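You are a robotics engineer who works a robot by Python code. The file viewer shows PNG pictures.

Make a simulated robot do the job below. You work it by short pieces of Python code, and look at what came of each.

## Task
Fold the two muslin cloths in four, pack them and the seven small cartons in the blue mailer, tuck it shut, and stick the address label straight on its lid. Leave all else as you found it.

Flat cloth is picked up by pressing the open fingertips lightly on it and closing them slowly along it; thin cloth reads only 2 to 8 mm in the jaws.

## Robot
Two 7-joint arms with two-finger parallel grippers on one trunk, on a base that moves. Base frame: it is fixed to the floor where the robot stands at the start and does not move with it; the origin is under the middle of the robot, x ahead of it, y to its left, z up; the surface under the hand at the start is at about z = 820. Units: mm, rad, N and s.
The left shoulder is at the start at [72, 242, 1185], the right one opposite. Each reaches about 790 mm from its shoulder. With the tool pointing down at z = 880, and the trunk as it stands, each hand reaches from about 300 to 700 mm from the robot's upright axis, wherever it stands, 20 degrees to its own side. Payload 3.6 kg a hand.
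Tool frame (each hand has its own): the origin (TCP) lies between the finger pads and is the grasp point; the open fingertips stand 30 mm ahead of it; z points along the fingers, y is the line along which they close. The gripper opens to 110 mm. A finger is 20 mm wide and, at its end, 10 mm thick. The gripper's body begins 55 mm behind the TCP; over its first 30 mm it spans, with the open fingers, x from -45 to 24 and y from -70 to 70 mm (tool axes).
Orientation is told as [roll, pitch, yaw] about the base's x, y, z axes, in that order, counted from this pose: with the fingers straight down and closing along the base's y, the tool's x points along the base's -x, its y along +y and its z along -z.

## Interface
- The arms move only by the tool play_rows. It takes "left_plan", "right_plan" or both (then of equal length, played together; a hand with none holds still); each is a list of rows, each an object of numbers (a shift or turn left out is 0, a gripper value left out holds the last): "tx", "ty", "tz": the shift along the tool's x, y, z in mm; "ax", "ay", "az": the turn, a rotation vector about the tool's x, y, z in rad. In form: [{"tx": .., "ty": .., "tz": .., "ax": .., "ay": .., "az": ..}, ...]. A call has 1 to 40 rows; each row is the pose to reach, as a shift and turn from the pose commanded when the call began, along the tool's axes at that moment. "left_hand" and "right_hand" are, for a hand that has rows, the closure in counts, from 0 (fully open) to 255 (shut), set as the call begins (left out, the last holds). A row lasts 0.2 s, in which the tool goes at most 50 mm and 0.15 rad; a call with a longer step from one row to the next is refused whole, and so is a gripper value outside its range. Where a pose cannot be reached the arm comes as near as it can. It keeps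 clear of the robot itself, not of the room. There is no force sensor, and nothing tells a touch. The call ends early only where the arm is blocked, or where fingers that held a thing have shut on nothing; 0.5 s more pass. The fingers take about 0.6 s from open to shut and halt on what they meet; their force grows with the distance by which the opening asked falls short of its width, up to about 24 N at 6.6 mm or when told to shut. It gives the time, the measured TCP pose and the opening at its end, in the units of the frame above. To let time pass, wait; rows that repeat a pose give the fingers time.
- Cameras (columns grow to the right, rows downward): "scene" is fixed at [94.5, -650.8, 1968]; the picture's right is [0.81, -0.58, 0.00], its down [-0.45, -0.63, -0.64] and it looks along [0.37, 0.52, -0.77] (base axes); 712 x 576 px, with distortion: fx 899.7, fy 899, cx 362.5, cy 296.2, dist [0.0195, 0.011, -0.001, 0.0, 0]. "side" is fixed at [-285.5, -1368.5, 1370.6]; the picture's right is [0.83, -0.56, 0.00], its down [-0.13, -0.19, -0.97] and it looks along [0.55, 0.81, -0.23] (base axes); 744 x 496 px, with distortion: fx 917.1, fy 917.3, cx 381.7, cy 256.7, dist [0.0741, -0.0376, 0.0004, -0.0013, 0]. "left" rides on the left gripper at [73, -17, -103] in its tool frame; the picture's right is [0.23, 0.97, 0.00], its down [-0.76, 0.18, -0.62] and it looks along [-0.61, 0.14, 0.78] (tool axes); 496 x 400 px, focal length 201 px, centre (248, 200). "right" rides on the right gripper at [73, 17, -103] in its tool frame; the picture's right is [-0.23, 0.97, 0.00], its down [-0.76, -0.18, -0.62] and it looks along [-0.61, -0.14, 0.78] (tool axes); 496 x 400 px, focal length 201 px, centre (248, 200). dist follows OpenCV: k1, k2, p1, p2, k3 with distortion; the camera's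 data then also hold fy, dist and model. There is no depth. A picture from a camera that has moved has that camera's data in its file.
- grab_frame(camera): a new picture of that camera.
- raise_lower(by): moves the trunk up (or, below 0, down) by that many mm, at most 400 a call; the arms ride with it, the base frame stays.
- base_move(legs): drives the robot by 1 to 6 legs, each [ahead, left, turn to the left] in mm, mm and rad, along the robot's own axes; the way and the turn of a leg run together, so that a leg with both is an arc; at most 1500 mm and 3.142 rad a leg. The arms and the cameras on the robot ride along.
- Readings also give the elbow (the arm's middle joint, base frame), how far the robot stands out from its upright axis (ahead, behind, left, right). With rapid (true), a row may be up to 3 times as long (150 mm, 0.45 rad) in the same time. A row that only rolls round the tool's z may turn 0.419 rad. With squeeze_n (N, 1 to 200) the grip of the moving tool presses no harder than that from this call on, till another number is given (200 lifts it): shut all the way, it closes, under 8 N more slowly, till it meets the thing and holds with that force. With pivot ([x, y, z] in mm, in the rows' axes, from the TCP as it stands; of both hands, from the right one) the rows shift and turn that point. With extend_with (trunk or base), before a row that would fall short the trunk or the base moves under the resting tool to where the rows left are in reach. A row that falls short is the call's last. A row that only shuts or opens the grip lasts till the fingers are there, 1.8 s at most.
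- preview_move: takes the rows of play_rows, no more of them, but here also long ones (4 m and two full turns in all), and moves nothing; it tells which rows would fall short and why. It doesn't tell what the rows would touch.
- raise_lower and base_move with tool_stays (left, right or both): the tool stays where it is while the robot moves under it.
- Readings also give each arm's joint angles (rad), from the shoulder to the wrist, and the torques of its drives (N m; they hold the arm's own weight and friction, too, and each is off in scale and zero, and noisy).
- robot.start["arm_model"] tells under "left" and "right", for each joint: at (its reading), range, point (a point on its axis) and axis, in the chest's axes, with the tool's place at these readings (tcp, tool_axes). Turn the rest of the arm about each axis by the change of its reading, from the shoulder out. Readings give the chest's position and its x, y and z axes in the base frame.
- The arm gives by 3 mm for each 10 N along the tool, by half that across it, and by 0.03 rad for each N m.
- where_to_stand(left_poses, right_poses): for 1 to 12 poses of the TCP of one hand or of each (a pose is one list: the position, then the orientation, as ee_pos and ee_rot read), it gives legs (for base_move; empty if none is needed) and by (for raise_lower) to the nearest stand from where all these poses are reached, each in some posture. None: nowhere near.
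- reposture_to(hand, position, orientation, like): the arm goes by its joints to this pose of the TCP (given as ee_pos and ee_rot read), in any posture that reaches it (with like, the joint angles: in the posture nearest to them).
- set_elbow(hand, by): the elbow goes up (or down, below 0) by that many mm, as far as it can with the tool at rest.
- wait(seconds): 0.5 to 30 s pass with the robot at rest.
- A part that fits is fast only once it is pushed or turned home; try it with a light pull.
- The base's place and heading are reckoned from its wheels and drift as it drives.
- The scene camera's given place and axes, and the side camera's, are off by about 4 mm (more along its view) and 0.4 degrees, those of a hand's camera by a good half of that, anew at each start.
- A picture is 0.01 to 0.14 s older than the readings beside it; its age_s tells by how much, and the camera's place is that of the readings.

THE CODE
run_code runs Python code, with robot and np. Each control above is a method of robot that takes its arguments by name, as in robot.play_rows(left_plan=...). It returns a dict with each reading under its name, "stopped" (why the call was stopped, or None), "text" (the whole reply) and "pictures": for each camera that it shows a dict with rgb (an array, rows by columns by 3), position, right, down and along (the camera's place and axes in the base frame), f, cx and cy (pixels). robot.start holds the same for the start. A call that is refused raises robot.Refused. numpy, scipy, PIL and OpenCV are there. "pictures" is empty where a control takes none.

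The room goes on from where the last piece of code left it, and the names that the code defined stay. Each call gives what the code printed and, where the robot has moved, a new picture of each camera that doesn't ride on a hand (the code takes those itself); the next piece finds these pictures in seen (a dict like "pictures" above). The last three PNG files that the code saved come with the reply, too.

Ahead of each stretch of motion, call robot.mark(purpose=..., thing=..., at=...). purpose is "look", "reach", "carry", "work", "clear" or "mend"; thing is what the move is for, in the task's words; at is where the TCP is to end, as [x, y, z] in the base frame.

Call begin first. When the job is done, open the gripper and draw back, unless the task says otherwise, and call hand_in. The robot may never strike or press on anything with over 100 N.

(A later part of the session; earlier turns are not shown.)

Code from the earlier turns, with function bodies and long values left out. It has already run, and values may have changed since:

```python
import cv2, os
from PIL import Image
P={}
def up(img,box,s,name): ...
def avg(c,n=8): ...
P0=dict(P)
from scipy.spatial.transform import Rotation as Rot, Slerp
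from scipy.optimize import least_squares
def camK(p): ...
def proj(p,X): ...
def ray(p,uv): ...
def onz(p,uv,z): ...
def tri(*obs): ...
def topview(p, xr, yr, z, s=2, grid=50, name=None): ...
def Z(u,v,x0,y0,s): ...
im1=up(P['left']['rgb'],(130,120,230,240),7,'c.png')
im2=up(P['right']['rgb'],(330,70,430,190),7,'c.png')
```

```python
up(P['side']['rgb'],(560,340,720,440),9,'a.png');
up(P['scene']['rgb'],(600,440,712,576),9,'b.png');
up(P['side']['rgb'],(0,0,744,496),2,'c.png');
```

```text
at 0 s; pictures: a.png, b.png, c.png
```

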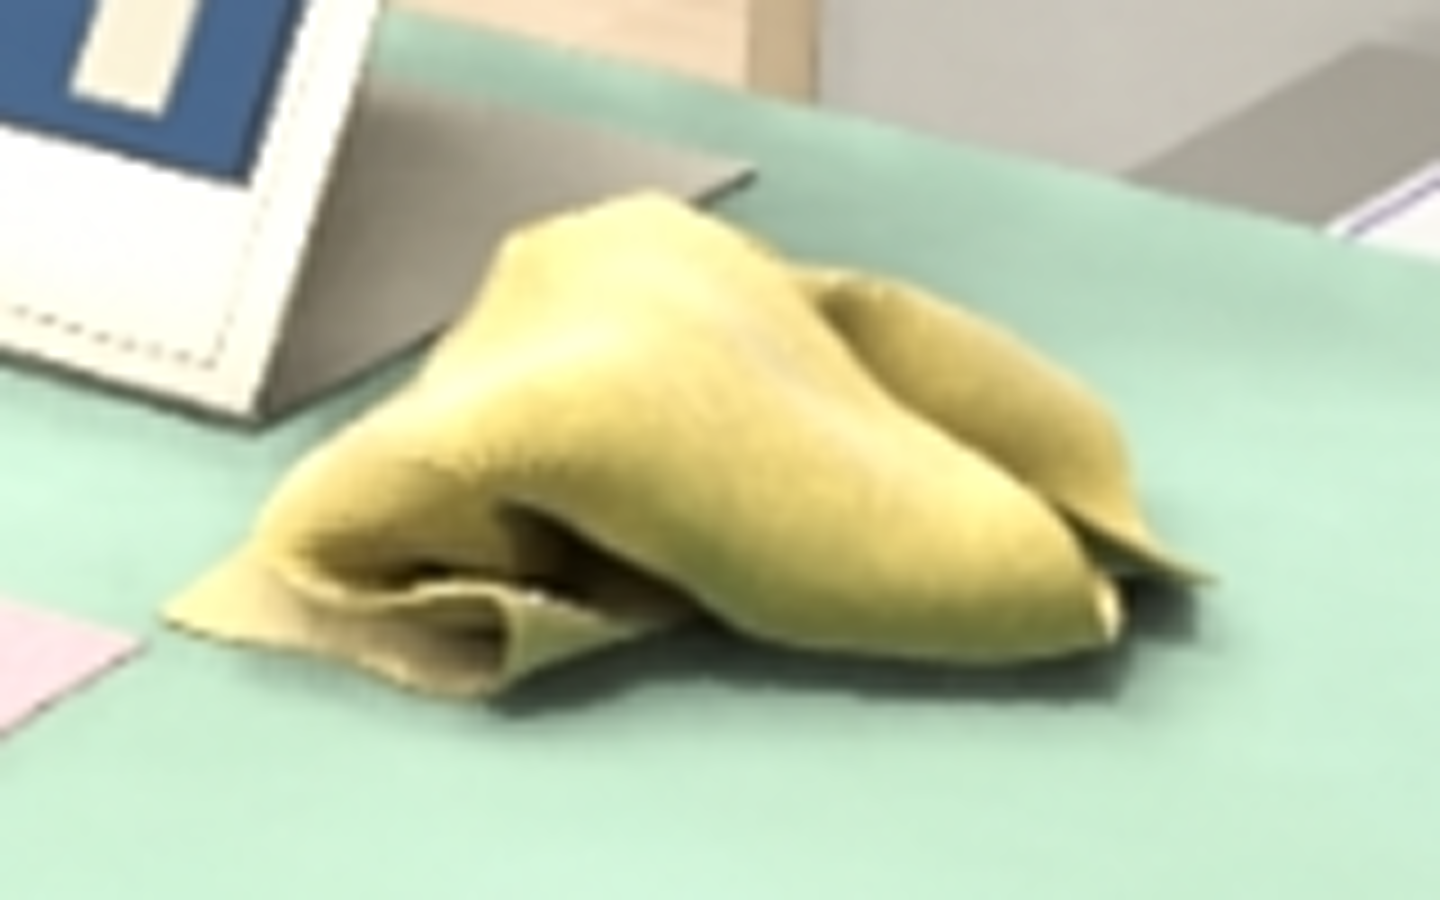

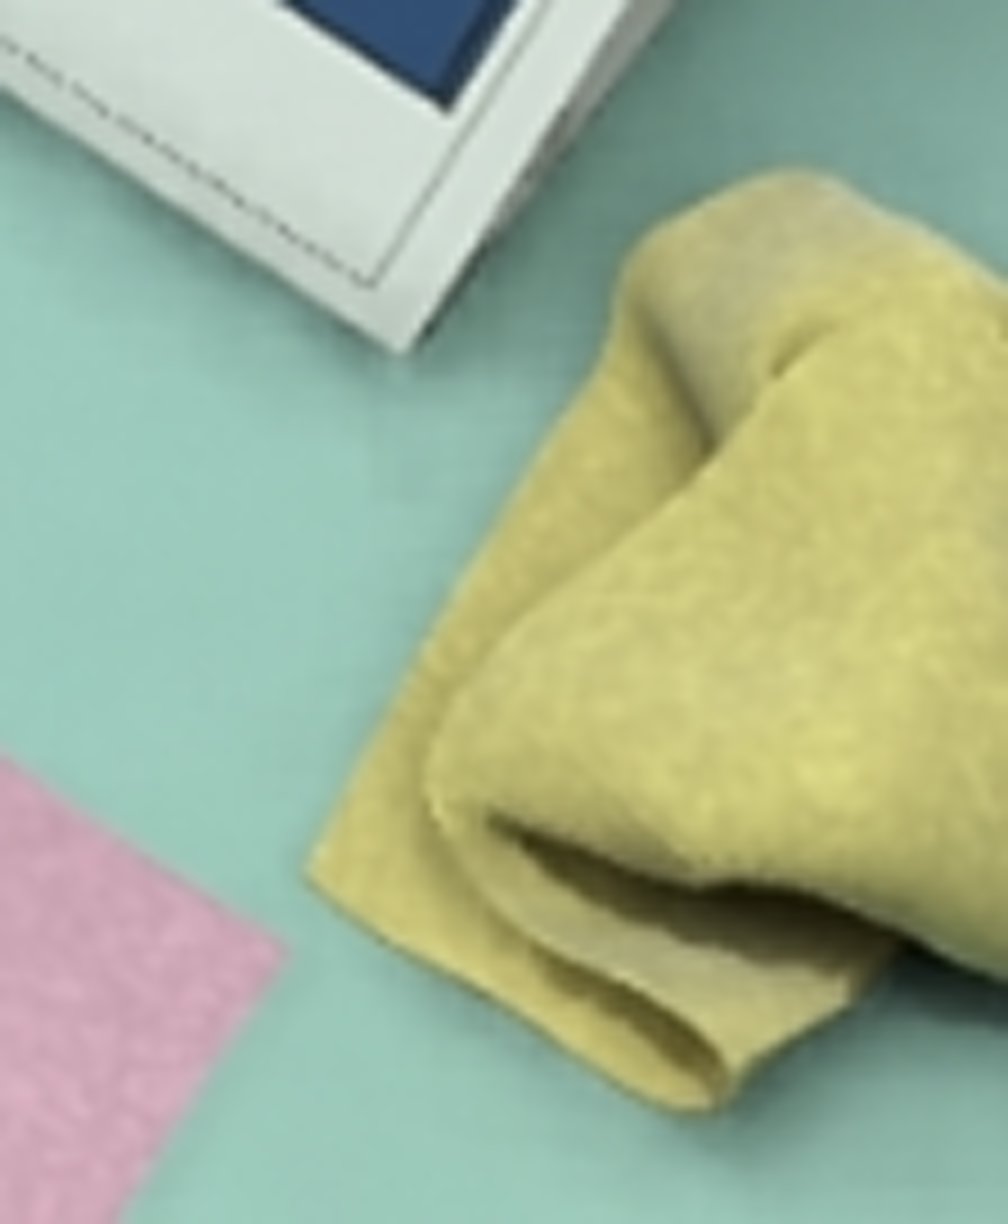

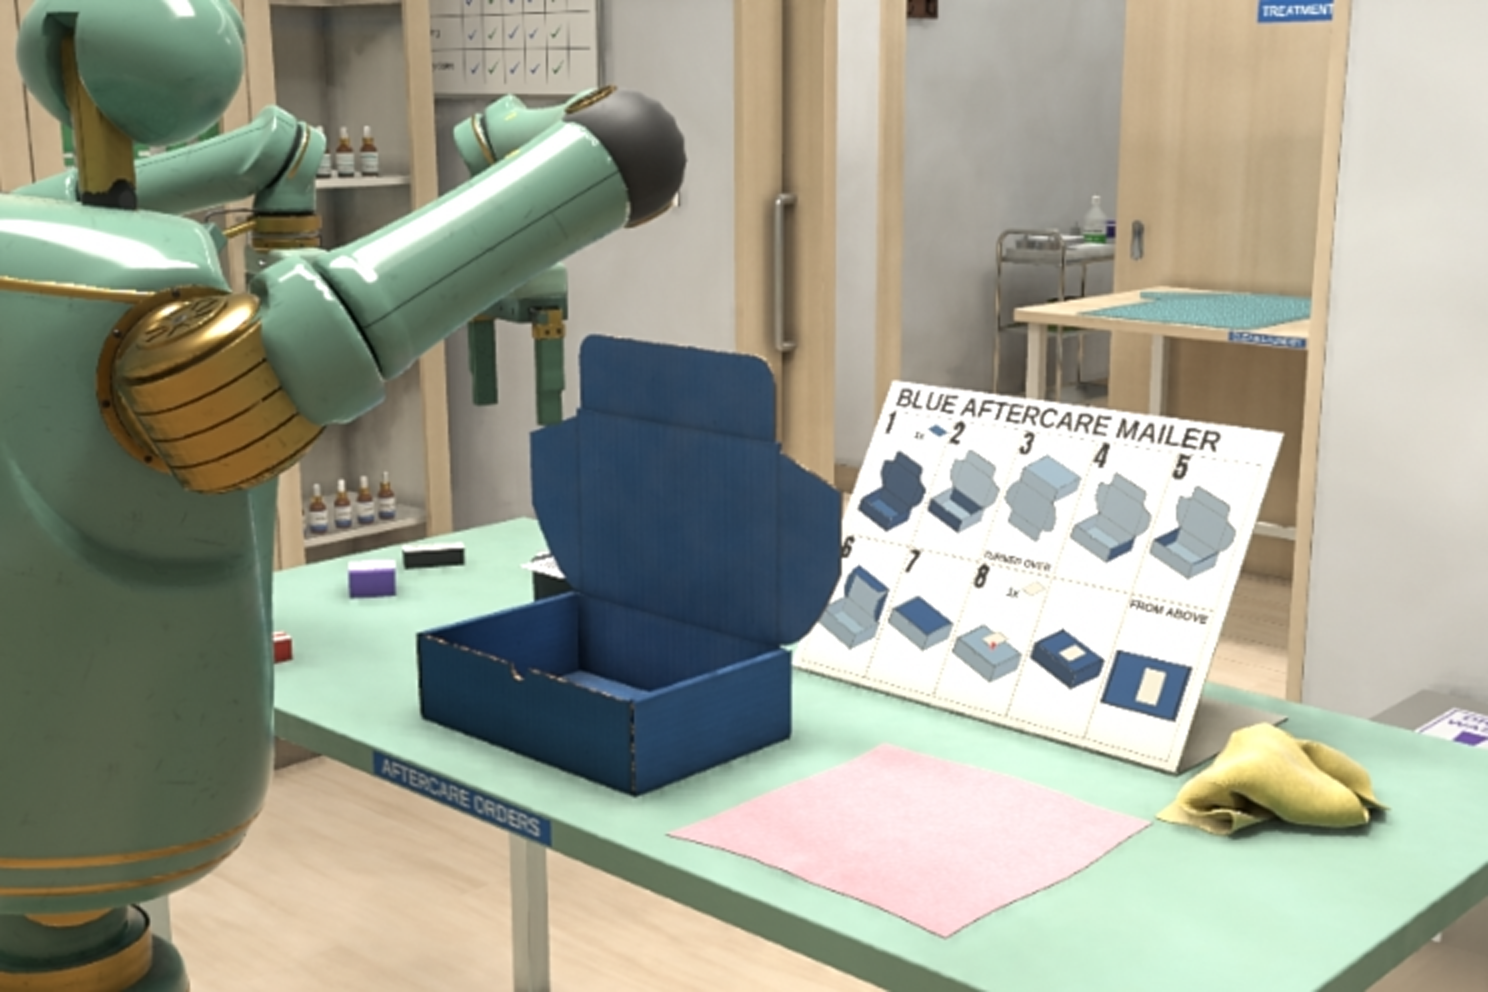

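```python
def adj(p,d):
    q=dict(p); Rm=Rot.from_rotvec(d[3:6]).as_matrix()
    q['position']=np.array(p['position'])+d[:3]
    R=np.array([p['right'],p['down'],p['along']],float); U,_,Vt=np.linalg.svd(R); R=U@Vt
    for i,k in enumerate(['right','down','along']): q[k]=Rm@R[i]
    return q
sd=lambda u,v:Z(u,v,190,150,4); sc=lambda u,v:Z(u,v,170,180,4); h2=lambda u,v:Z(u,v,0,0,2)
sd3=lambda u,v:Z(u,v,380,170,3); sc3=lambda u,v:Z(u,v,0,80,3); sc4=lambda u,v:Z(u,v,412,140,4)
obs={
 'FLT':dict(side=sd(76,664),scene=sc(81,769),right=h2(564,55),left=h2(60,90)),
 'FLB':dict(side=sd(84,835),scene=sc(110,885),left=h2(147,90)),
 'FRT':dict(side=sd(508,808),scene=sc(659,1230),right=h2(242,252)),
 'FRB':dict(side=sd(511,994),scene=sc(659,1342)),
 'BRT':dict(side=sd(823,703),scene=sc(1011,878),right=h2(377,411)),
 'BRB':dict(side=sd(822,873),scene=sc(999,995)),
 'BLT':dict(right=h2(636,304),left=h2(192,345)),
 'RF1':dict(side=sd(923,385),scene=sc(1177,716)),
 'RF2':dict(side=sd(921,547),scene=sc(1158,843)),
 'LidR':dict(side=sd(801,288),scene=sc(1011,543)),
 'pNL':dict(side=h2(665,834),scene=(358,567),right=h2(202,227)),
 'pNR':dict(side=sd3(280,897),right=h2(50,332)),
 'pFL':dict(side=sd3(190,604),scene=sc4(252,1187)),
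 'pFR':dict(side=Z(148,647,560,340,9),scene=Z(290,950,600,440,9)),
 'yA':dict(side=Z(158,620,560,340,9),scene=Z(304,877,600,440,9)),
 'cardBR':dict(side=sd3(625,647),scene=sc4(932,1358)),
 'cardTL':dict(side=sd3(199,61),scene=sc4(304,56)),
 'eye1':dict(scene=sc3(722,666),right=Z(143,292,330,70,7)),
 'eye2':dict(scene=sc3(604,622),right=Z(440,73,330,70,7),left=Z(388,138,130,120,7)),
 'eye3':dict(scene=sc3(650,562),right=Z(507,226,330,70,7),left=Z(467,288,130,120,7)),
 'tabFL':dict(scene=sc3(686,2),side=sd(292,433)),
}
cams=['scene','side','left','right']
names=list(obs)
X0=np.array([tri(*[(P0[c],uv) for c,uv in obs[n].items()])[0] for n in names])
flat=['FLB','FRB','BRB','pNL','pNR','pFL','pFR','tabFL']
def res(v):
    D=v[:24].reshape(4,6); zt=v[24]; X=v[25:].reshape(-1,3); r=[]
    Q={c:adj(P0[c],D[i]) for i,c in enumerate(cams)}
    for n,x in zip(names,X):
        for c,uv in obs[n].items(): r+=list((proj(Q[c],x)[0]-uv)/0.5)
        if n in flat: r.append((x[2]-zt-(1.5 if n[0]=='p' else 0))/0.7)
    for i in range(4):
        r+=list(D[i,:3]/(4 if i<2 else 2.5)); r+=list(D[i,3:]/np.radians(.35 if i<2 else .25))
    r.append((zt-820)/4)
    return np.array(r)
s=least_squares(res,np.r_[np.zeros(24),820,X0.ravel()],loss='soft_l1',x_scale='jac')
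D=s.x[:24].reshape(4,6); print(np.c_[D[:,:3],np.degrees(D[:,3:])*10]); print('zt',s.x[24], 'rms',np.sqrt(np.mean(s.fun**2)))
XB=dict(zip(names,s.x[25:].reshape(-1,3)))
CD={c:D[i] for i,c in enumerate(cams)}
d=XB['FLT']-XB['FRT']; print(np.degrees(np.arctan2(-d[0],d[1])))
TH=np.radians(12.8)
def RzM(a): return Rot.from_rotvec([0,0,a]).as_matrix()
RT=RzM(TH)
for n in names: print(n,XB[n],'table frame',RT.T@XB[n])
print(robot.preview_move(left_plan=[dict(tz=10)]))
```

```text
[[ 1.   5.  -4.1 -3.  -4.3  0.2]
 [-0.6 -2.2  0.5 -0.3  1.   1. ]
 [-0.5  0.2  0.4  0.4  0.2 -1.2]
 [ 0.4 -0.7  1.8 -2.   0.2  0.1]]
zt 816.7614540648766 rms 0.6048090186786864
13.035838272049489
FLT [334.4  91.8 896.1] table frame [346.4  15.4 896.1]
FLB [335.   92.6 816.7] table frame [347.2  16.1 816.7]
FRT [ 397.3 -179.9  895.7] table frame [ 347.6 -263.4  895.7]
FRB [ 396.8 -179.7  817. ] table frame [ 347.1 -263.1  817. ]
BRT [ 576.5 -139.2  896.2] table frame [ 531.3 -263.5  896.2]
BRB [ 576.8 -138.7  817.2] table frame [ 531.7 -263.   817.2]
BLT [514.7 132.5 897.1] table frame [531.3  15.1 897.1]
RF1 [ 590.  -191.3 1042.9] table frame [ 532.9 -317.2 1042.9]
RF2 [ 588.4 -193.3  974.9] table frame [ 531.  -318.9  974.9]
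LidR [ 573.7 -125.3 1074.4] table frame [ 531.7 -249.3 1074.4]
pNL [ 379.8 -258.4  817.9] table frame [ 313.1 -336.1  817.9]
pNR [ 442.4 -509.9  818.2] table frame [ 318.4 -595.2  818.2]
pFL [ 634.4 -197.3  818.3] table frame [ 575.  -333.   818.3]
pFR [ 697.3 -447.8  818. ] table frame [ 580.7 -591.1  818. ]
yA [ 707.6 -440.6  817.5] table frame [ 592.4 -586.4  817.5]
cardBR [ 782.6 -390.6  822.6] table frame [ 676.6 -554.3  822.6]
cardTL [ 834.2   53.3 1080.9] table frame [ 825.3 -132.9 1080.9]
eye1 [479.  206.  836.8] table frame [512.7  94.8 836.8]
eye2 [444.3 274.  831.1] table frame [494.  168.8 831.1]
eye3 [486.8 299.2 829.3] table frame [540.9 183.9 829.3]
tabFL [767.  738.9 816.8] table frame [911.7 550.6 816.8]
{'stopped': None, 'text': 'every row is in reach', 'every row is in reach': '', 'pictures': {}}
at 0 s; pictures: scene, side
```

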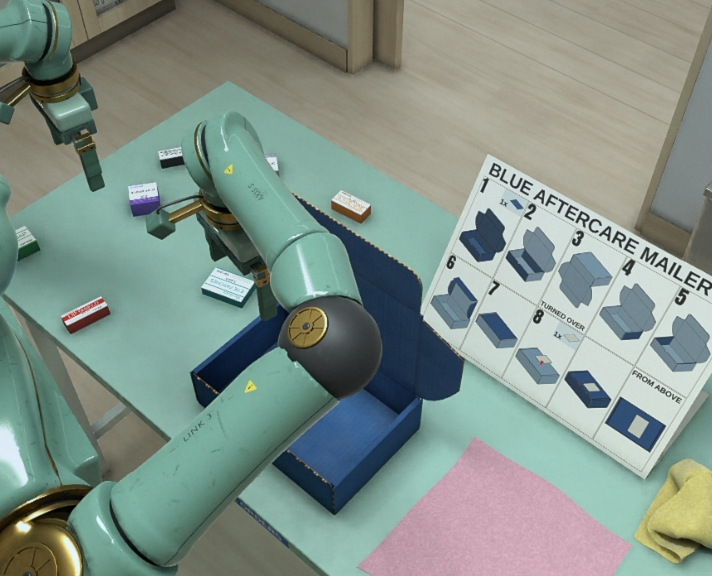

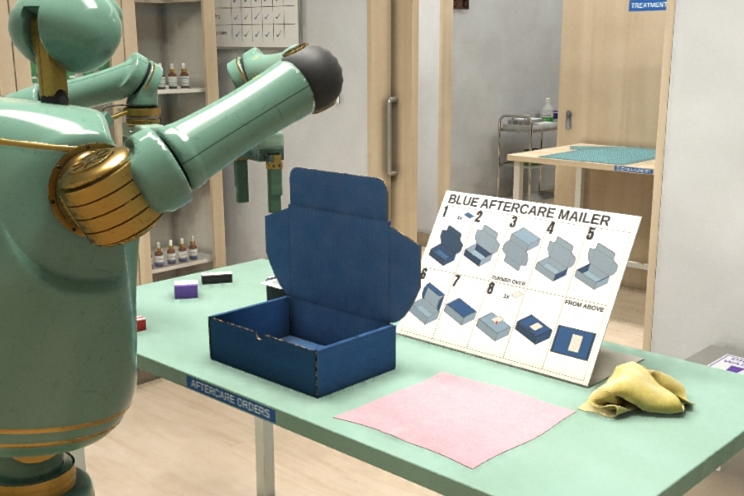

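```python
TH=np.radians(13.0); RT=RzM(TH)
R0=np.diag([-1.,1,-1])
def rpy2R(r): return Rot.from_euler('xyz',r).as_matrix()@R0
def R2rpy(R): return Rot.from_matrix(R@R0).as_euler('xyz')
AM=robot.start['arm_model']
def rotv(ax,a):
    ax=np.array(ax,float); ax=ax/np.linalg.norm(ax); K=np.array([[0,-ax[2],ax[1]],[ax[2],0,-ax[0]],[-ax[1],ax[0],0]])
    return np.eye(3)+np.sin(a)*K+(1-np.cos(a))*K@K
def orth(R):
    U,_,Vt=np.linalg.svd(R); return U@Vt
def fk(h,q,chest):
    m=AM[h]; R=chest[1].copy(); t=chest[0].copy(); pts=[];axs=[]
    for i in range(7):
        p=np.array(m['point'][i]); a=np.array(m['axis'][i])
        pts.append(R@p+t); axs.append(R@a)
        Ri=rotv(a,q[i]-m['at'][i]); t=t+R@(p-Ri@p); R=R@Ri
    return R@np.array(m['tcp'])+t, R@np.array(m['tool_axes']).T, np.array(pts),np.array(axs)
def chest_of(r): return (np.array(r['chest position'],float),orth(np.array(r['chest axes'],float).T))
def ik(h,p,R,q0,chest,it=60,center=0.0):
    q=np.array(q0,float); rg=np.array(AM[h]['range']); mid=rg.mean(1); half=(rg[:,1]-rg[:,0])/2
    for k in range(it):
        pp,RR,pts,axs=fk(h,q,chest)
        e=np.r_[(p-pp)/300,Rot.from_matrix(orth(R@RR.T)).as_rotvec()]
        J=np.vstack([np.cross(axs,pp-pts).T/300,axs.T])
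        Jp=J.T@np.linalg.inv(J@J.T+1e-3*np.eye(6))
        dq=Jp@e
        if center and k<it-10: dq+=(np.eye(7)-Jp@J)@(-center*((q-mid)/half)**5)
        n=np.abs(dq).max()
        if n>.3: dq*=.3/n
        q=np.clip(q+dq,rg[:,0]+.02,rg[:,1]-.02)
        if not center and n<1e-4: break
    pp,RR,pts,axs=fk(h,q,chest)
    return q,np.linalg.norm(p-pp),np.linalg.norm(Rot.from_matrix(orth(R@RR.T)).as_rotvec()),pts
S=robot.start
for h in ['left','right']:
    p,R,pts,_=fk(h,S[h+'_joint angles'],chest_of(S)); print(p,R2rpy(orth(R))*57.3,S[h+'_ee_pos']); print(pts)
# torso outline seen from the side camera
Sd=adj(P0['side'],CD['side'])
for uv in [(137,300),(137,360),(135,400),(120,435),(93,480)]:
    C,v=ray(Sd,uv); t=-(C[:2]@v[:2])/(v[:2]@v[:2]); print(uv,C+t*v,np.linalg.norm((C+t*v)[:2]))
def Tp(a,b,z): return RT@np.array([a,b,z],float)
def TR(yaw=0,pitch=0,roll=0):
    # degrees, in the table's axes: yaw first, then leans about the table's axes
    return RT@rotv([1,0,0],np.radians(roll))@rotv([0,1,0],np.radians(pitch))@RzM(np.radians(yaw))@R0
def pose6(p,R): return [float(x) for x in np.r_[p,R2rpy(R)]]
print(robot.where_to_stand(left_poses=[pose6(Tp(565,-390,850),TR(90)),pose6(Tp(330,-390,860),TR(90,-30))],right_poses=[pose6(Tp(565,-550,850),TR(90)),pose6(Tp(330,-550,860),TR(90,-30)),pose6(Tp(600,-600,850),TR(0))]))
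```

```text
[ 338.5  377.1 1114.7] [-0.3  0.1  0.6] [339.1, 376.8, 1114.1]
[[  72.4  173.8 1185.4]
 [  72.4  241.9 1185.5]
 [  78.8  334.9 1193.2]
 [ 120.4  549.3 1222.7]
 [ 202.2  509.2 1254.7]
 [ 338.9  378.  1304.7]
 [ 338.7  377.8 1249.7]]
[ 409.3   34.7 1122.8] [-0.5  0.2 -0. ] [410.0, 35.0, 1122.8]
[[  72.4 -173.5 1185.5]
 [  72.4 -241.6 1185.4]
 [ 155.7 -252.1 1226.9]
 [ 354.3 -247.7 1322.2]
 [ 389.9 -158.  1327.9]
 [ 409.9   36.2 1312.8]
 [ 409.7   35.8 1257.8]]
(137, 300) [159.8 -54.1 988.2] 168.70559795906107
(137, 360) [154.9 -51.8 893. ] 163.2959913300214
(135, 400) [148.9 -49.  828.4] 156.78710524332905
(120, 435) [125.7 -38.9 772.8] 131.57175052096687
(93, 480) [ 84.7 -23.3 702.9] 87.8129841729391
{'stopped': None, 'text': 'legs: [[150.0, -450.0, 0.0], [0.0, 0.0, 0.262]]\nby: 100.0', 'legs': [[150.0, -450.0, 0.0], [0.0, 0.0, 0.262]], 'by': 100.0, 'pictures': {}}
at 0 s; pictures: scene, side
```

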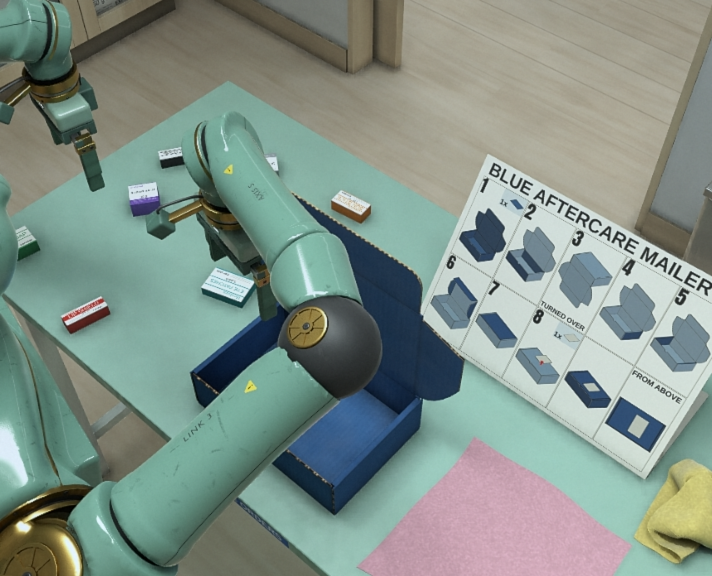

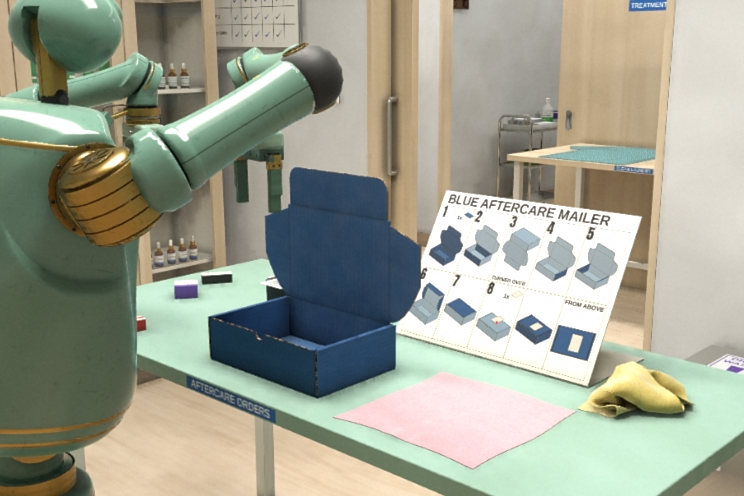

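```python
def chest_at(a0,b0,dz=0,head=0):
    c=chest_of(robot.start); Rh=RzM(TH+np.radians(head))
    return (Rh@(c[0]+[1,.6,dz])+Tp(a0,b0,0),Rh@c[1])
def interp(p0,Ra,p1,Rb,n):
    rv=Rot.from_matrix(orth(Rb@Ra.T)).as_rotvec()
    return [(p0+(p1-p0)*k/n,Rot.from_rotvec(rv*k/n).as_matrix()@Ra) for k in range(1,n+1)]
def simpath(h,q0,chest,wps,center=0.05,verbose=True):
    q=np.array(q0); p,R,_,_=fk(h,q,chest); R=orth(R); rg=np.array(AM[h]['range'])
    for (p1,R1) in wps:
        worst=0
        for pp,RR in interp(p,R,p1,R1,10):
            q,ep,er,pts=ik(h,pp,RR,q,chest,it=25,center=center); worst=max(worst,ep+er*200)
        p,R=p1,R1
        if verbose: print(h,RT.T@p1,'q',' '.join('%5.2f'%x for x in q),'err %.1f'%worst,'margin %.2f'%np.min(np.minimum(q-rg[:,0],rg[:,1]-q)),'elbow',RT.T@pts[3],'wrist',RT.T@pts[5])
    return q
qL=S['left_joint angles'];qR=S['right_joint angles']
for dz in [0,100]:
  ch=chest_at(10,-464,dz); print('dz',dz)
  for yaw in [-90,0,90]:
    print('yaw',yaw)
    simpath('left',qL,ch,[(Tp(420,-380,1000),TR(yaw/2)),(Tp(565,-390,850),TR(yaw)),(Tp(450,-390,950),TR(yaw,-15)),(Tp(335,-390,860),TR(yaw,-30))])
    simpath('right',qR,ch,[(Tp(420,-550,1000),TR(yaw/2)),(Tp(565,-550,850),TR(yaw)),(Tp(450,-550,950),TR(yaw,-15)),(Tp(335,-550,860),TR(yaw,-30))])
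```

```text
dz 0
yaw -90
left [ 420. -380. 1000.] q  1.82  0.50 -1.67  2.01  2.19 -1.79  1.27 err 0.0 margin 0.51 elbow [ 369.2  -96.  1212.7] wrist [ 420.1 -380.1 1190. ]
left [ 565. -390.  850.] q  1.36  0.24 -1.45  1.18  1.78 -1.77 -0.08 err 0.0 margin 0.64 elbow [ 374.8 -175.6 1079.5] wrist [ 565.1 -390.1 1040. ]
left [ 450. -390.  950.] q  1.59  0.48 -1.61  2.04  1.76 -1.87  0.60 err 0.0 margin 0.47 elbow [ 370.7 -102.5 1147. ] wrist [ 400.9 -390.1 1133.5]
left [ 335. -390.  860.] q  1.34  0.39 -1.95  2.37  1.25 -2.16  1.24 err 0.0 margin 0.14 elbow [ 357.8 -128.9 1065.8] wrist [ 240.  -390.1 1024.5]
right [ 420. -550. 1000.] q  1.96  0.49 -1.83  2.01 -1.92  1.62 -1.36 err 0.0 margin 0.50 elbow [ 364.7 -828.2 1247.6] wrist [ 420.1 -550.  1190. ]
right [ 565. -550.  850.] q  1.59  0.26 -1.86  1.21 -2.00  1.46 -1.02 err 0.0 margin 0.66 elbow [ 388.4 -757.8 1137. ] wrist [ 565.1 -550.1 1040. ]
right [ 450. -550.  950.] q  1.89  0.47 -1.93  2.07 -2.28  1.50 -0.35 err 0.0 margin 0.44 elbow [ 370.9 -823.2 1224.5] wrist [ 401.  -550.1 1133.6]
right [ 335. -550.  860.] q  1.99 -0.08 -2.51  2.40 -2.84  1.45  0.79 err 13.6 margin 0.02 elbow [ 387.5 -661.6 1247.4] wrist [ 240.1 -549.9 1024.7]
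yaw 0
left [ 420. -380. 1000.] q  1.90  0.50 -1.75  2.01  2.19 -1.70  2.01 err 0.0 margin 0.51 elbow [ 367.9  -98.3 1231.1] wrist [ 420.  -380.1 1190. ]
left [ 565. -390.  850.] q  1.41  0.24 -1.54  1.18  1.82 -1.70  1.47 err 0.0 margin 0.64 elbow [ 378.7 -174.6 1091.5] wrist [ 565.1 -390.  1040. ]
left [ 450. -390.  950.] q  1.63  0.48 -1.65  2.04  1.75 -1.82  2.16 err 0.0 margin 0.47 elbow [ 372.1 -102.9 1157. ] wrist [ 400.8 -390.1 1133.5]
left [ 335. -390.  860.] q  1.16  0.44 -1.79  2.37  1.24 -2.29  2.73 err 0.0 margin 0.14 elbow [ 330.9 -115.2 1025.2] wrist [ 240.  -390.1 1024.5]
right [ 420. -550. 1000.] q  2.00  0.48 -1.87  2.01 -1.88  1.57 -2.13 err 0.0 margin 0.50 elbow [ 363.5 -825.8 1257.2] wrist [ 420. -550. 1190.]
right [ 565. -550.  850.] q  1.64  0.24 -1.96  1.21 -1.89  1.38 -2.56 err 0.0 margin 0.44 elbow [ 391.1 -753.  1151. ] wrist [ 565. -550. 1040.]
right [ 450. -550.  950.] q  1.95  0.45 -2.00  2.07 -2.23  1.42 -1.88 err 0.0 margin 0.44 elbow [ 370.7 -817.5 1239.9] wrist [ 400.9 -550.  1133.5]
right [ 335. -550.  860.] q  1.99 -0.08 -2.51  2.40 -2.84  1.45 -0.78 err 13.5 margin 0.02 elbow [ 387.4 -661.3 1247.5] wrist [ 240.  -549.9 1024.7]
yaw 90
left [ 420. -380. 1000.] q  2.05  0.46 -1.92  2.01  2.20 -1.51  2.69 err 0.0 margin 0.31 elbow [ 362.8 -107.9 1270.4] wrist [ 420.  -380.1 1190. ]
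left [ 565. -390.  850.] q  1.64  0.20 -1.97  1.18  2.05 -1.38  2.94 err 0.0 margin 0.06 elbow [ 392.9 -185.7 1151.4] wrist [ 565.  -390.1 1040. ]
left [ 450. -390.  950.] q  2.62 -0.29 -2.55  2.08  2.26 -0.21  2.98 err 137.5 margin 0.02 elbow [ 283.9 -327.6 1401.6] wrist [ 362.3 -437.1 1145.3]
left [ 335. -390.  860.] q  2.58 -0.38 -2.55  2.49  2.84  0.96  1.84 err 232.4 margin 0.02 elbow [ 286.5 -352.8 1384.7] wrist [ 256.3 -377.6 1097.8]
right [ 420. -550. 1000.] q  2.07  0.46 -1.95  2.01 -1.80  1.49 -2.90 err 0.0 margin 0.10 elbow [ 360.7 -820.4 1274.8] wrist [ 420. -550. 1190.]
right [ 565. -550.  850.] q  1.78  0.17 -2.22  1.22 -1.58  1.17 -2.98 err 223.1 margin 0.02 elbow [ 395.4 -733.6 1187.2] wrist [ 564.1 -550.2 1040. ]
right [ 450. -550.  950.] q  2.44  0.02 -2.55  2.07 -1.65  0.59 -2.98 err 203.1 margin 0.02 elbow [ 333.  -695.3 1374.7] wrist [ 398.  -543.2 1137.2]
right [ 335. -550.  860.] q  2.03 -0.14 -2.54  2.40 -2.84  1.39 -2.27 err 6.0 margin 0.02 elbow [ 382.4 -645.4 1257.8] wrist [ 240.  -550.  1024.6]
dz 100
yaw -90
left [ 420. -380. 1000.] q  1.55  0.49 -1.70  1.96  1.89 -1.73  1.23 err 0.0 margin 0.56 elbow [ 367.2  -98.9 1234.1] wrist [ 420.1 -380.1 1190. ]
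left [ 565. -390.  850.] q  1.17  0.12 -1.41  0.89  1.55 -1.56 -0.32 err 0.0 margin 0.52 elbow [ 354.1 -212.4 1127.7] wrist [ 565.2 -390.1 1040. ]
left [ 450. -390.  950.] q  1.22  0.47 -1.52  1.93  1.43 -1.86  0.48 err 0.0 margin 0.58 elbow [ 341.2 -107.2 1148.8] wrist [ 400.9 -390.1 1133.5]
left [ 335. -390.  860.] q  0.80  0.48 -1.69  2.11  0.72 -1.97  0.76 err 0.0 margin 0.41 elbow [ 256.9 -102.5 1053.1] wrist [ 240.  -390.1 1024.6]
right [ 420. -550. 1000.] q  1.76  0.46 -1.94  1.96 -2.10  1.47 -1.27 err 0.0 margin 0.55 elbow [ 375.2 -819.  1287. ] wrist [ 420.1 -550.  1190. ]
right [ 565. -550.  850.] q  1.37  0.15 -1.85  0.93 -2.03  1.30 -1.08 err 0.0 margin 0.55 elbow [ 374.6 -723.9 1171.5] wrist [ 565.1 -550.1 1040. ]
right [ 450. -550.  950.] q  1.67  0.42 -2.04  1.95 -2.48  1.37 -0.25 err 0.0 margin 0.38 elbow [ 377.6 -809.7 1259.3] wrist [ 401.  -550.1 1133.6]
right [ 335. -550.  860.] q  1.73 -0.20 -2.55  2.15 -2.84  1.40  0.90 err 78.4 margin 0.02 elbow [ 386.4 -627.7 1266.3] wrist [ 231.9 -511.9 1050.6]
yaw 0
left [ 420. -380. 1000.] q  1.61  0.49 -1.76  1.96  1.89 -1.66  2.00 err 0.0 margin 0.56 elbow [ 370.2 -100.9 1248.1] wrist [ 420.  -380.1 1190. ]
left [ 565. -390.  850.] q  1.19  0.12 -1.45  0.90  1.57 -1.54  1.25 err 0.0 margin 0.53 elbow [ 356.2 -211.7 1131.5] wrist [ 565.1 -390.  1040. ]
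left [ 450. -390.  950.] q  1.22  0.47 -1.51  1.93  1.43 -1.86  2.05 err 0.0 margin 0.58 elbow [ 340.7 -107.2 1147.8] wrist [ 400.9 -390.1 1133.5]
left [ 335. -390.  860.] q  0.58  0.48 -1.46  2.11  0.61 -1.98  2.12 err 0.0 margin 0.41 elbow [ 208.4 -102.3 1024. ] wrist [ 240.  -390.1 1024.6]
right [ 420. -550. 1000.] q  1.81  0.44 -1.99  1.96 -2.05  1.41 -2.03 err 0.0 margin 0.55 elbow [ 376.7 -814.5 1299.4] wrist [ 420.1 -550.  1190. ]
right [ 565. -550.  850.] q  1.42  0.13 -1.96  0.93 -1.91  1.24 -2.63 err 0.0 margin 0.37 elbow [ 378.9 -720.  1182.3] wrist [ 565. -550. 1040.]
right [ 450. -550.  950.] q  1.72  0.40 -2.10  1.95 -2.44  1.31 -1.77 err 0.0 margin 0.43 elbow [ 380.8 -802.9 1272.9] wrist [ 400.9 -550.  1133.5]
right [ 335. -550.  860.] q  1.73 -0.20 -2.55  2.15 -2.84  1.40 -0.67 err 78.4 margin 0.02 elbow [ 386.4 -627.6 1266.3] wrist [ 231.9 -511.9 1050.6]
yaw 90
left [ 420. -380. 1000.] q  1.72  0.46 -1.89  1.96  1.89 -1.51  2.74 err 0.0 margin 0.26 elbow [ 375.3 -107.8 1277.7] wrist [ 420.  -380.1 1190. ]
left [ 565. -390.  850.] q  1.29  0.13 -1.66  0.90  1.72 -1.42  2.82 err 0.0 margin 0.19 elbow [ 366.9 -211.3 1152.2] wrist [ 565.1 -390.1 1040. ]
left [ 450. -390.  950.] q  0.27 -0.36 -0.30  1.93  0.51 -2.40  2.62 err 52.6 margin 0.04 elbow [ 147.8 -339.4 1002.3] wrist [ 400.9 -390.  1133.5]
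left [ 335. -390.  860.] q -0.28 -0.11 -0.53  2.11 -0.07 -1.53  2.42 err 0.0 margin 0.29 elbow [ -22.5 -271.8  994.8] wrist [ 240.1 -390.  1024.6]
right [ 420. -550. 1000.] q  1.89  0.40 -2.09  1.96 -1.95  1.29 -2.76 err 0.0 margin 0.24 elbow [ 378.4 -803.6 1323.3] wrist [ 420. -550. 1190.]
right [ 565. -550.  850.] q  1.53  0.07 -2.25  0.94 -1.58  1.06 -2.98 err 236.2 margin 0.02 elbow [ 387.6 -704.4 1210.3] wrist [ 563.8 -550.3 1040.2]
right [ 450. -550.  950.] q  2.08  0.07 -2.55  1.95 -2.13  0.75 -2.90 err 208.5 margin 0.02 elbow [ 384.1 -711.6 1373.1] wrist [ 400.8 -550.  1133.5]
right [ 335. -550.  860.] q  1.74 -0.20 -2.55  2.15 -2.84  1.39 -2.23 err 79.6 margin 0.02 elbow [ 386.2 -626.5 1266.9] wrist [ 231.5 -511.4 1051. ]
at 0 s; pictures: none, as the robot has not moved
```

```python
def TR2(yaw=0,lean=0,tilt=0):
    # lean>0: hand's top goes to the right (about a); then tilt>0: hand's top goes away from the robot (about b)
    return RT@rotv([0,1,0],np.radians(tilt))@rotv([1,0,0],np.radians(lean))@RzM(np.radians(yaw))@R0
def tip(a,b,z,R): return (Tp(a,b,z)-30*R[:,2],R)
print(RT.T@TR2(-90,25,0)[:,2], RT.T@TR2(-90,25,-30)[:,2])
for a0,b0 in [(-10,-540),(10,-560),(0,-500)]:
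    ch=chest_at(a0,b0,0); print(a0,b0)
    simpath('left',qL,ch,[tip(450,-380,1000,TR2(-50,12)),tip(562,-362,822,TR2(-90,25)),tip(470,-362,920,TR2(-90,25,-15)),tip(365,-362,838,TR2(-90,25,-35))])
    simpath('right',qR,ch,[tip(450,-600,1000,TR2(-50,12)),tip(565,-560,822,TR2(-90,25)),tip(470,-560,920,TR2(-90,25,-15)),tip(365,-560,838,TR2(-90,25,-35))])
```

```text
[ 0.   0.4 -0.9] [ 0.5  0.4 -0.8]
-10 -540
left [ 450.  -386.2 1029.3] q  1.96  0.54 -1.78  1.85  2.36 -2.01  1.07 err 0.0 margin 0.51 elbow [ 338.4 -160.7 1247.7] wrist [ 450.1 -425.8 1215.2]
left [ 562.  -374.7  849.2] q  1.45  0.21 -1.67  1.05  1.82 -2.02  0.01 err 0.0 margin 0.61 elbow [ 362.8 -260.6 1100.4] wrist [ 562.1 -455.  1021.4]
left [ 463.  -374.7  946.3] q  1.79  0.45 -1.89  1.91  1.95 -2.09  0.67 err 0.0 margin 0.61 elbow [ 355.8 -185.3 1196.9] wrist [ 418.5 -455.1 1112.6]
left [ 349.4 -374.7  860.3] q  1.64  0.28 -2.26  2.27  1.63 -2.28  1.57 err 0.0 margin 0.24 elbow [ 367.2 -232.2 1144.7] wrist [ 250.6 -455.  1001.3]
right [ 450.  -606.2 1029.3] q  1.90  0.53 -1.71  1.84 -1.81  1.53 -1.44 err 0.0 margin 0.67 elbow [ 342.9 -914.  1234.3] wrist [ 450.1 -645.8 1215.2]
right [ 565.  -572.7  849.2] q  1.43  0.28 -1.62  1.09 -1.76  1.20 -1.20 err 0.0 margin 0.69 elbow [ 357.6 -840.7 1095.8] wrist [ 565.1 -653.  1021.3]
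right [ 463.  -572.7  946.3] q  1.63  0.58 -1.71  1.95 -2.20  1.11 -0.47 err 0.0 margin 0.56 elbow [ 339.  -927.6 1158.4] wrist [ 418.5 -653.  1112.6]
right [ 349.4 -572.7  860.3] q  2.06 -0.15 -2.55  2.40 -2.84  1.30  1.18 err 163.7 margin 0.02 elbow [ 359.8 -718.1 1265.3] wrist [ 223.9 -626.6 1026.6]
10 -560
left [ 450.  -386.2 1029.3] q  1.98  0.63 -1.79  1.96  2.35 -2.01  1.09 err 0.0 margin 0.51 elbow [ 345.5 -158.  1249.3] wrist [ 450.1 -425.8 1215.2]
left [ 562.  -374.7  849.2] q  1.47  0.32 -1.71  1.23  1.84 -2.02  0.08 err 0.0 margin 0.72 elbow [ 378.4 -247.9 1105.8] wrist [ 562.1 -455.1 1021.4]
left [ 463.  -374.7  946.3] q  1.80  0.53 -1.91  2.02  1.95 -2.09  0.71 err 0.0 margin 0.49 elbow [ 366.6 -184.  1200.1] wrist [ 418.5 -455.1 1112.6]
left [ 349.4 -374.7  860.3] q  1.64  0.32 -2.31  2.36  1.62 -2.32  1.66 err 0.0 margin 0.16 elbow [ 384.3 -240.8 1142.9] wrist [ 250.6 -455.  1001.3]
right [ 450.  -606.2 1029.3] q  1.91  0.49 -1.70  1.89 -1.82  1.52 -1.34 err 0.0 margin 0.62 elbow [ 367.7 -922.4 1236.4] wrist [ 450.1 -645.8 1215.2]
right [ 565.  -572.7  849.2] q  1.43  0.28 -1.64  1.19 -1.79  1.17 -1.07 err 0.0 margin 0.69 elbow [ 377.5 -860.7 1095.5] wrist [ 565.1 -653.  1021.3]
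right [ 463.  -572.7  946.3] q  1.65  0.53 -1.74  2.00 -2.26  1.13 -0.35 err 0.0 margin 0.51 elbow [ 366.4 -933.4 1162.1] wrist [ 418.5 -653.  1112.6]
right [ 349.4 -572.7  860.3] q  2.15 -0.38 -2.55  2.40 -2.84  1.32  1.48 err 157.3 margin 0.02 elbow [ 350.4 -669.7 1283.6] wrist [ 224.3 -627.9 1026.4]
0 -500
left [ 450.  -386.2 1029.3] q  1.97  0.43 -1.77  1.83  2.38 -1.99  1.14 err 0.0 margin 0.48 elbow [ 361.1 -152.8 1252.4] wrist [ 450.1 -425.8 1215.2]
left [ 562.  -374.7  849.2] q  1.45  0.12 -1.68  1.02  1.85 -2.05  0.08 err 0.0 margin 0.52 elbow [ 374.6 -248.7 1099.5] wrist [ 562.1 -455.1 1021.4]
left [ 463.  -374.7  946.3] q  1.81  0.33 -1.91  1.87  2.01 -2.08  0.75 err 0.0 margin 0.65 elbow [ 377.4 -183.5 1204. ] wrist [ 418.5 -455.1 1112.6]
left [ 349.4 -374.7  860.3] q  1.69  0.09 -2.27  2.21  1.73 -2.21  1.64 err 0.0 margin 0.30 elbow [ 385.5 -252.1 1157.6] wrist [ 250.6 -455.  1001.3]
right [ 450.  -606.2 1029.3] q  1.91  0.66 -1.71  1.93 -1.83  1.55 -1.48 err 0.0 margin 0.58 elbow [ 333.2 -910.1 1231.4] wrist [ 450.1 -645.8 1215.2]
right [ 565.  -572.7  849.2] q  1.42  0.41 -1.61  1.22 -1.77  1.20 -1.20 err 0.0 margin 0.82 elbow [ 357.1 -839.8 1096.5] wrist [ 565.1 -653.  1021.3]
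right [ 463.  -572.7  946.3] q  1.60  0.72 -1.67  2.04 -2.21  1.14 -0.54 err 0.0 margin 0.47 elbow [ 325.3 -924.3 1151.8] wrist [ 418.5 -653.  1112.6]
right [ 349.4 -572.7  860.3] q  1.96  0.15 -2.55  2.49 -2.84  1.38  0.88 err 209.2 margin 0.02 elbow [ 381.  -771.6 1236.8] wrist [ 233.  -630.4 1032. ]
at 0 s; pictures: none, as the robot has not moved
```

```python
rng=np.random.default_rng(0)
def sols(h,p,R,ch,n=25,center=0.05):
    rg=np.array(AM[h]['range']); out=[]
    for i in range(n):
        q0=rng.uniform(rg[:,0],rg[:,1])
        q,ep,er,pts=ik(h,p,R,q0,ch,it=70,center=center)
        if ep<1 and er<.01:
            if not any(np.abs(q-o[0]).max()<.25 for o in out): out.append((q,np.min(np.minimum(q-rg[:,0],rg[:,1]-q)),RT.T@pts[3]))
    return sorted(out,key=lambda o:-o[1])
def fq(q): return ' '.join('%5.2f'%x for x in q)
for a0,b0,dz in [(-10,-540,0),(-40,-540,0),(-40,-560,-60)]:
  for tilt in [-15,-25,-35]:
    ch=chest_at(a0,b0,dz); print(a0,b0,dz,tilt)
    for q,m,e in sols('right',*tip(365,-560,838,TR2(-90,25,tilt)),ch)[:4]: print('   ',fq(q),'%.2f'%m,e)
```

```text
-10 -540 0 -15
     0.12 -0.13 -0.40  2.22  2.48  2.32 -2.02 0.28 [  80.8 -730.6  876.8]
     1.56  0.56 -1.99  2.22 -2.69  1.05  0.03 0.18 [ 336.3 -924.2 1129.2]
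     1.76  0.46 -2.21  2.22 -2.70  0.88  0.31 0.17 [ 354.3 -897.3 1180.5]
     0.07 -0.25 -0.33  2.22  0.97 -2.36  2.71 0.15 [  67.  -694.2  884.5]
-10 -540 0 -25
     0.01 -0.08 -0.46  2.29  0.77 -2.01  2.58 0.23 [  46.7 -744.   874.8]
    -0.11 -0.36 -0.31  2.29  0.63 -2.02  2.26 0.04 [  17.1 -661.3  899.7]
-10 -540 0 -35
    -0.13 -0.08 -0.47  2.33  0.53 -1.68  2.31 0.19 [   3.8 -743.3  880.2]
     1.56  0.45 -2.20  2.33  0.54 -1.36 -2.10 0.19 [ 348.  -896.6 1123.6]
     0.08  0.24 -0.69  2.33  2.73  1.66 -1.42 0.13 [  65.8 -838.2  877.5]
     0.59  0.58 -1.22  2.33  2.84  1.56 -0.75 0.02 [ 191.  -929.8  941.1]
-40 -540 0 -15
     1.78  0.45 -2.21  2.12  0.98 -0.79 -2.50 0.36 [ 324.8 -896.3 1187. ]
     1.64  0.53 -2.05  2.12 -2.56  0.92  0.03 0.30 [ 313.9 -916.3 1150.9]
     0.20 -0.15 -0.35  2.12  2.50  2.31 -2.05 0.25 [  76.  -723.1  880.5]
     0.16 -0.25 -0.29  2.12  0.99 -2.34  2.70 0.15 [  66.2 -695.1  886. ]
-40 -540 0 -25
     0.15  0.02 -0.49  2.20  0.86 -1.97  2.69 0.31 [  61.2 -773.3  873.5]
     0.09 -0.12 -0.40  2.20  2.60  2.02 -1.93 0.26 [  41.7 -732.4  876.1]
     1.07  0.63 -1.51  2.20  0.93 -1.37 -2.80 0.20 [ 249.2 -940.7 1023.9]
-40 -540 0 -35
    -0.03 -0.09 -0.44  2.25  0.58 -1.71  2.32 0.26 [   4.9 -740.7  876.1]
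     0.12  0.18 -0.62  2.25  0.64 -1.66  2.64 0.26 [  49.9 -818.8  874.9]
     1.06  0.63 -1.62  2.25  0.64 -1.38 -2.70 0.26 [ 245.1 -941.8 1019.7]
-40 -560 -60 -15
     1.58  0.54 -1.77  2.18 -2.48  1.20 -0.18 0.34 [ 311.5 -938.1 1080.6]
     1.25  0.55 -1.42  2.18 -2.64  1.51 -0.48 0.22 [ 285.6 -939.7 1001.8]
     0.36 -0.15 -0.45  2.18  2.30  2.65 -2.11 0.22 [ 123.3 -742.1  831.2]
     1.03  0.50 -1.19  2.18  1.40 -1.72 -2.79 0.21 [ 261.9 -926.7  951.8]
-40 -560 -60 -25
     1.00  0.52 -1.26  2.27  1.15 -1.70 -2.76 0.24 [ 254.4 -931.9  946.1]
     0.17 -0.29 -0.42  2.27  0.88 -2.35  2.72 0.11 [  65.8 -700.   830.7]
     1.40  0.56 -1.66  2.27 -2.84  1.40 -0.24 0.02 [ 298.8 -941.4 1036. ]
-40 -560 -60 -35
     0.20  0.00 -0.61  2.33  2.55  2.01 -1.72 0.18 [  72.4 -784.6  815.1]
     0.14 -0.09 -0.56  2.33  0.69 -2.01  2.64 0.18 [  54.8 -758.   815.9]
     1.48  0.52 -1.84  2.33  0.84 -1.44 -2.39 0.18 [ 307.7 -932.5 1050.4]
at 0 s; pictures: none, as the robot has not moved
```

```python
from scipy.interpolate import PchipInterpolator
CMD={}; LAST={'r':robot.start}
def meas(h,r=None):
    r=r or LAST['r']; return np.array(r[h+'_ee_pos'],float),rpy2R(r[h+'_ee_rot'])
def sync(hs=('left','right')):
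    for h in hs: CMD[h]=meas(h)
def rep(r=None):
    r=r or LAST['r']
    print('t',r.get('clock'),'stopped:',r['stopped'])
    for h in ['left','right']:
        p,R=meas(h,r); s=f"{h:5s} tcp {RT.T@p} tip {RT.T@(p+30*R[:,2])} w {r[h+'_gripper_width']} q {fq(r[h+'_joint angles'])} elbow {RT.T@np.array(r[h+'_elbow'])}"
        if h in CMD: s+=f" dev {RT.T@(p-CMD[h][0])} {np.degrees(RT.T@Rot.from_matrix(orth(R@CMD[h][1].T)).as_rotvec())}"
        print(s)
def cnt(w): return int(round(np.clip(255*(1-w/110),0,255)))
def build(paths,v=200,w=0.65,smooth=True,acc=500):
    hs=list(paths); n=len(paths[hs[0]])
    vs=np.array(v if hasattr(v,'__len__') else [v]*n,float)
    Pp={h:np.array([CMD[h][0]]+[x[0] for x in paths[h]]) for h in hs}
    Rr={h:[CMD[h][1]]+[x[1] for x in paths[h]] for h in hs}
    rv={h:np.array([Rot.from_matrix(orth(Rr[h][i+1]@Rr[h][i].T)).as_rotvec() for i in range(n)]) for h in hs}
    L=np.array([max(max(np.linalg.norm(Pp[h][i+1]-Pp[h][i]),np.linalg.norm(rv[h][i])*250) for h in hs)+1e-3 for i in range(n)])
    u=np.r_[0,np.cumsum(L)]
    uu=np.linspace(0,u[-1],600); seg=np.clip(np.searchsorted(u,uu,side='right')-1,0,n-1)
    def ev(h,x):
        x=np.atleast_1d(x); sg=np.clip(np.searchsorted(u,x,side='right')-1,0,n-1); f=(x-u[sg])/L[sg]
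        if smooth and n>1: p=PchipInterpolator(u,Pp[h]@RT)(x)@RT.T
        else: p=Pp[h][sg]+(Pp[h][sg+1]-Pp[h][sg])*f[:,None]
        R=[Rot.from_rotvec(rv[h][s]*ff).as_matrix()@Rr[h][s] for s,ff in zip(sg,f)]
        return p,R
    du=uu[1]; vmax=np.full(600,1e4)
    for h in hs:
        p,_=ev(h,uu); dp=np.linalg.norm(np.gradient(p,axis=0),axis=1)/du+1e-6
        vmax=np.minimum(vmax,vs[seg]/dp); vmax=np.minimum(vmax,w/(np.linalg.norm(rv[h],axis=1)[seg]/L[seg]+1e-9))
    vmax[0]=min(vmax[0],30); vmax[-1]=min(vmax[-1],20)
    for i in range(1,600): vmax[i]=min(vmax[i],np.sqrt(vmax[i-1]**2+2*acc*du))
    for i in range(598,-1,-1): vmax[i]=min(vmax[i],np.sqrt(vmax[i+1]**2+2*acc*du))
    t=np.r_[0,np.cumsum(du/((vmax[1:]+vmax[:-1])/2))]
    N=max(1,int(np.ceil(t[-1]/.2-1e-6))); x=np.interp(np.arange(1,N+1)*t[-1]/N,t,uu)
    return {h:list(zip(*ev(h,x))) for h in hs}
def torows(h,poses,ref=None):
    p0,Rc=ref or CMD[h]; rows=[]
    for p,R in poses:
        t=Rc.T@(p-p0); a=Rot.from_matrix(orth(Rc.T@R)).as_rotvec()
        rows.append(dict(tx=float(t[0]),ty=float(t[1]),tz=float(t[2]),ax=float(a[0]),ay=float(a[1]),az=float(a[2])))
    return rows
def prev(left=None,right=None,**kw):
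    paths={h:x for h,x in [('left',left),('right',right)] if x}
    B=build(paths,**kw); N=len(next(iter(B.values())))
    idx=np.unique(np.round(np.linspace(0,N-1,min(N,40))).astype(int))
    r=robot.preview_move(**{h+'_plan':torows(h,[B[h][i] for i in idx]) for h in B})
    print('rows',N,'|',r['text']); return r['text'].strip()=='every row is in reach'
def go(left=None,right=None,lw=None,rw=None,free=True,squeeze=None,hold=0,quiet=False,extra={},**kw):
    paths={h:x for h,x in [('left',left),('right',right)] if x}
    B=build(paths,**kw)
    for h in B: B[h]+= [B[h][-1]]*hold
    N=len(next(iter(B.values()))); k=0
    while k<N:
        a={h+'_plan':torows(h,B[h][k:k+40]) for h in B}
        if k==0:
            if lw is not None: a['left_hand']=cnt(lw)
            if rw is not None: a['right_hand']=cnt(rw)
            if squeeze is not None: a['squeeze_n']=squeeze
        r=robot.play_rows(**a,**extra); LAST['r']=r
        for h in B: CMD[h]=B[h][k:k+40][-1]
        k+=40
        if r['stopped']:
            print('STOPPED',r['text']); rep(); sync(list(B)); raise RuntimeError('stopped')
    if not quiet: rep()
    if free: sync(list(B))
    return r
def mark(purpose,thing,p): robot.mark(purpose=purpose,thing=thing,at=[float(x) for x in p])
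def base_to(a0,b0,head=0,**kw):
    x,y,th=LAST['r']['robot x, y, heading']; tgt=Tp(a0,b0,0)[:2]; dth=TH+np.radians(head)-th
    d=RzM(-th)[:2,:2]@(tgt-[x,y])
    if abs(dth)>1e-4:
        V=np.array([[np.sin(dth),-(1-np.cos(dth))],[1-np.cos(dth),np.sin(dth)]])/dth; d=np.linalg.solve(V,d)
    r=robot.base_move(legs=[[float(d[0]),float(d[1]),float(dth)]],**kw); LAST['r']=r; sync()
    x,y,th=r['robot x, y, heading']; print('base',RT.T@[x,y,0],np.degrees(th-TH)); rep(); return r
def shot(c,n=4):
    p=avg(c,n); return adj(p,CD[c]) if c in('scene','side') else p
def ttop(p,ar,br,z,s=2,grid=50,name=None):
    q=dict(p)
    for k in ['position','right','down','along']: q[k]=RT.T@np.array(p[k])
    return topview(q,ar,br,z,s,grid,name)
def T(p): return np.array(p)@RT
ZT=817.
sync()
mark('reach','pink muslin cloth',Tp(375,-510,1122))
base_to(-35,-545)
A1={c:shot(c) for c in cams}
ttop(A1['right'],(250,800),(-850,-200),ZT,s=2,name='a.png');
ttop(A1['left'],(250,750),(-650,150),ZT,s=1.6,name='b.png');
```

```text
base [ -39.5 -554.4    0. ] 0.006141949469686882
t 3.4 stopped: None
left  tcp [ 302.7 -179.9 1114.3] tip [ 302.6 -180.1 1084.3] w 110.0 q  2.61  1.46 -2.07  2.21  2.73 -2.31  1.62 elbow [  84.2   -9.3 1222.9] dev [0. 0. 0.] [-0. -0.  0.]
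right tcp [ 373.6 -521.9 1122.8] tip [ 373.5 -522.2 1092.8] w 110.0 q  2.18  0.11 -1.68  1.62 -1.68  1.81 -2.24 elbow [ 317.8 -806.2 1322. ] dev [0. 0. 0.] [ 0. -0. -0.]
at 3 s; pictures: scene, side, a.png, b.png
```

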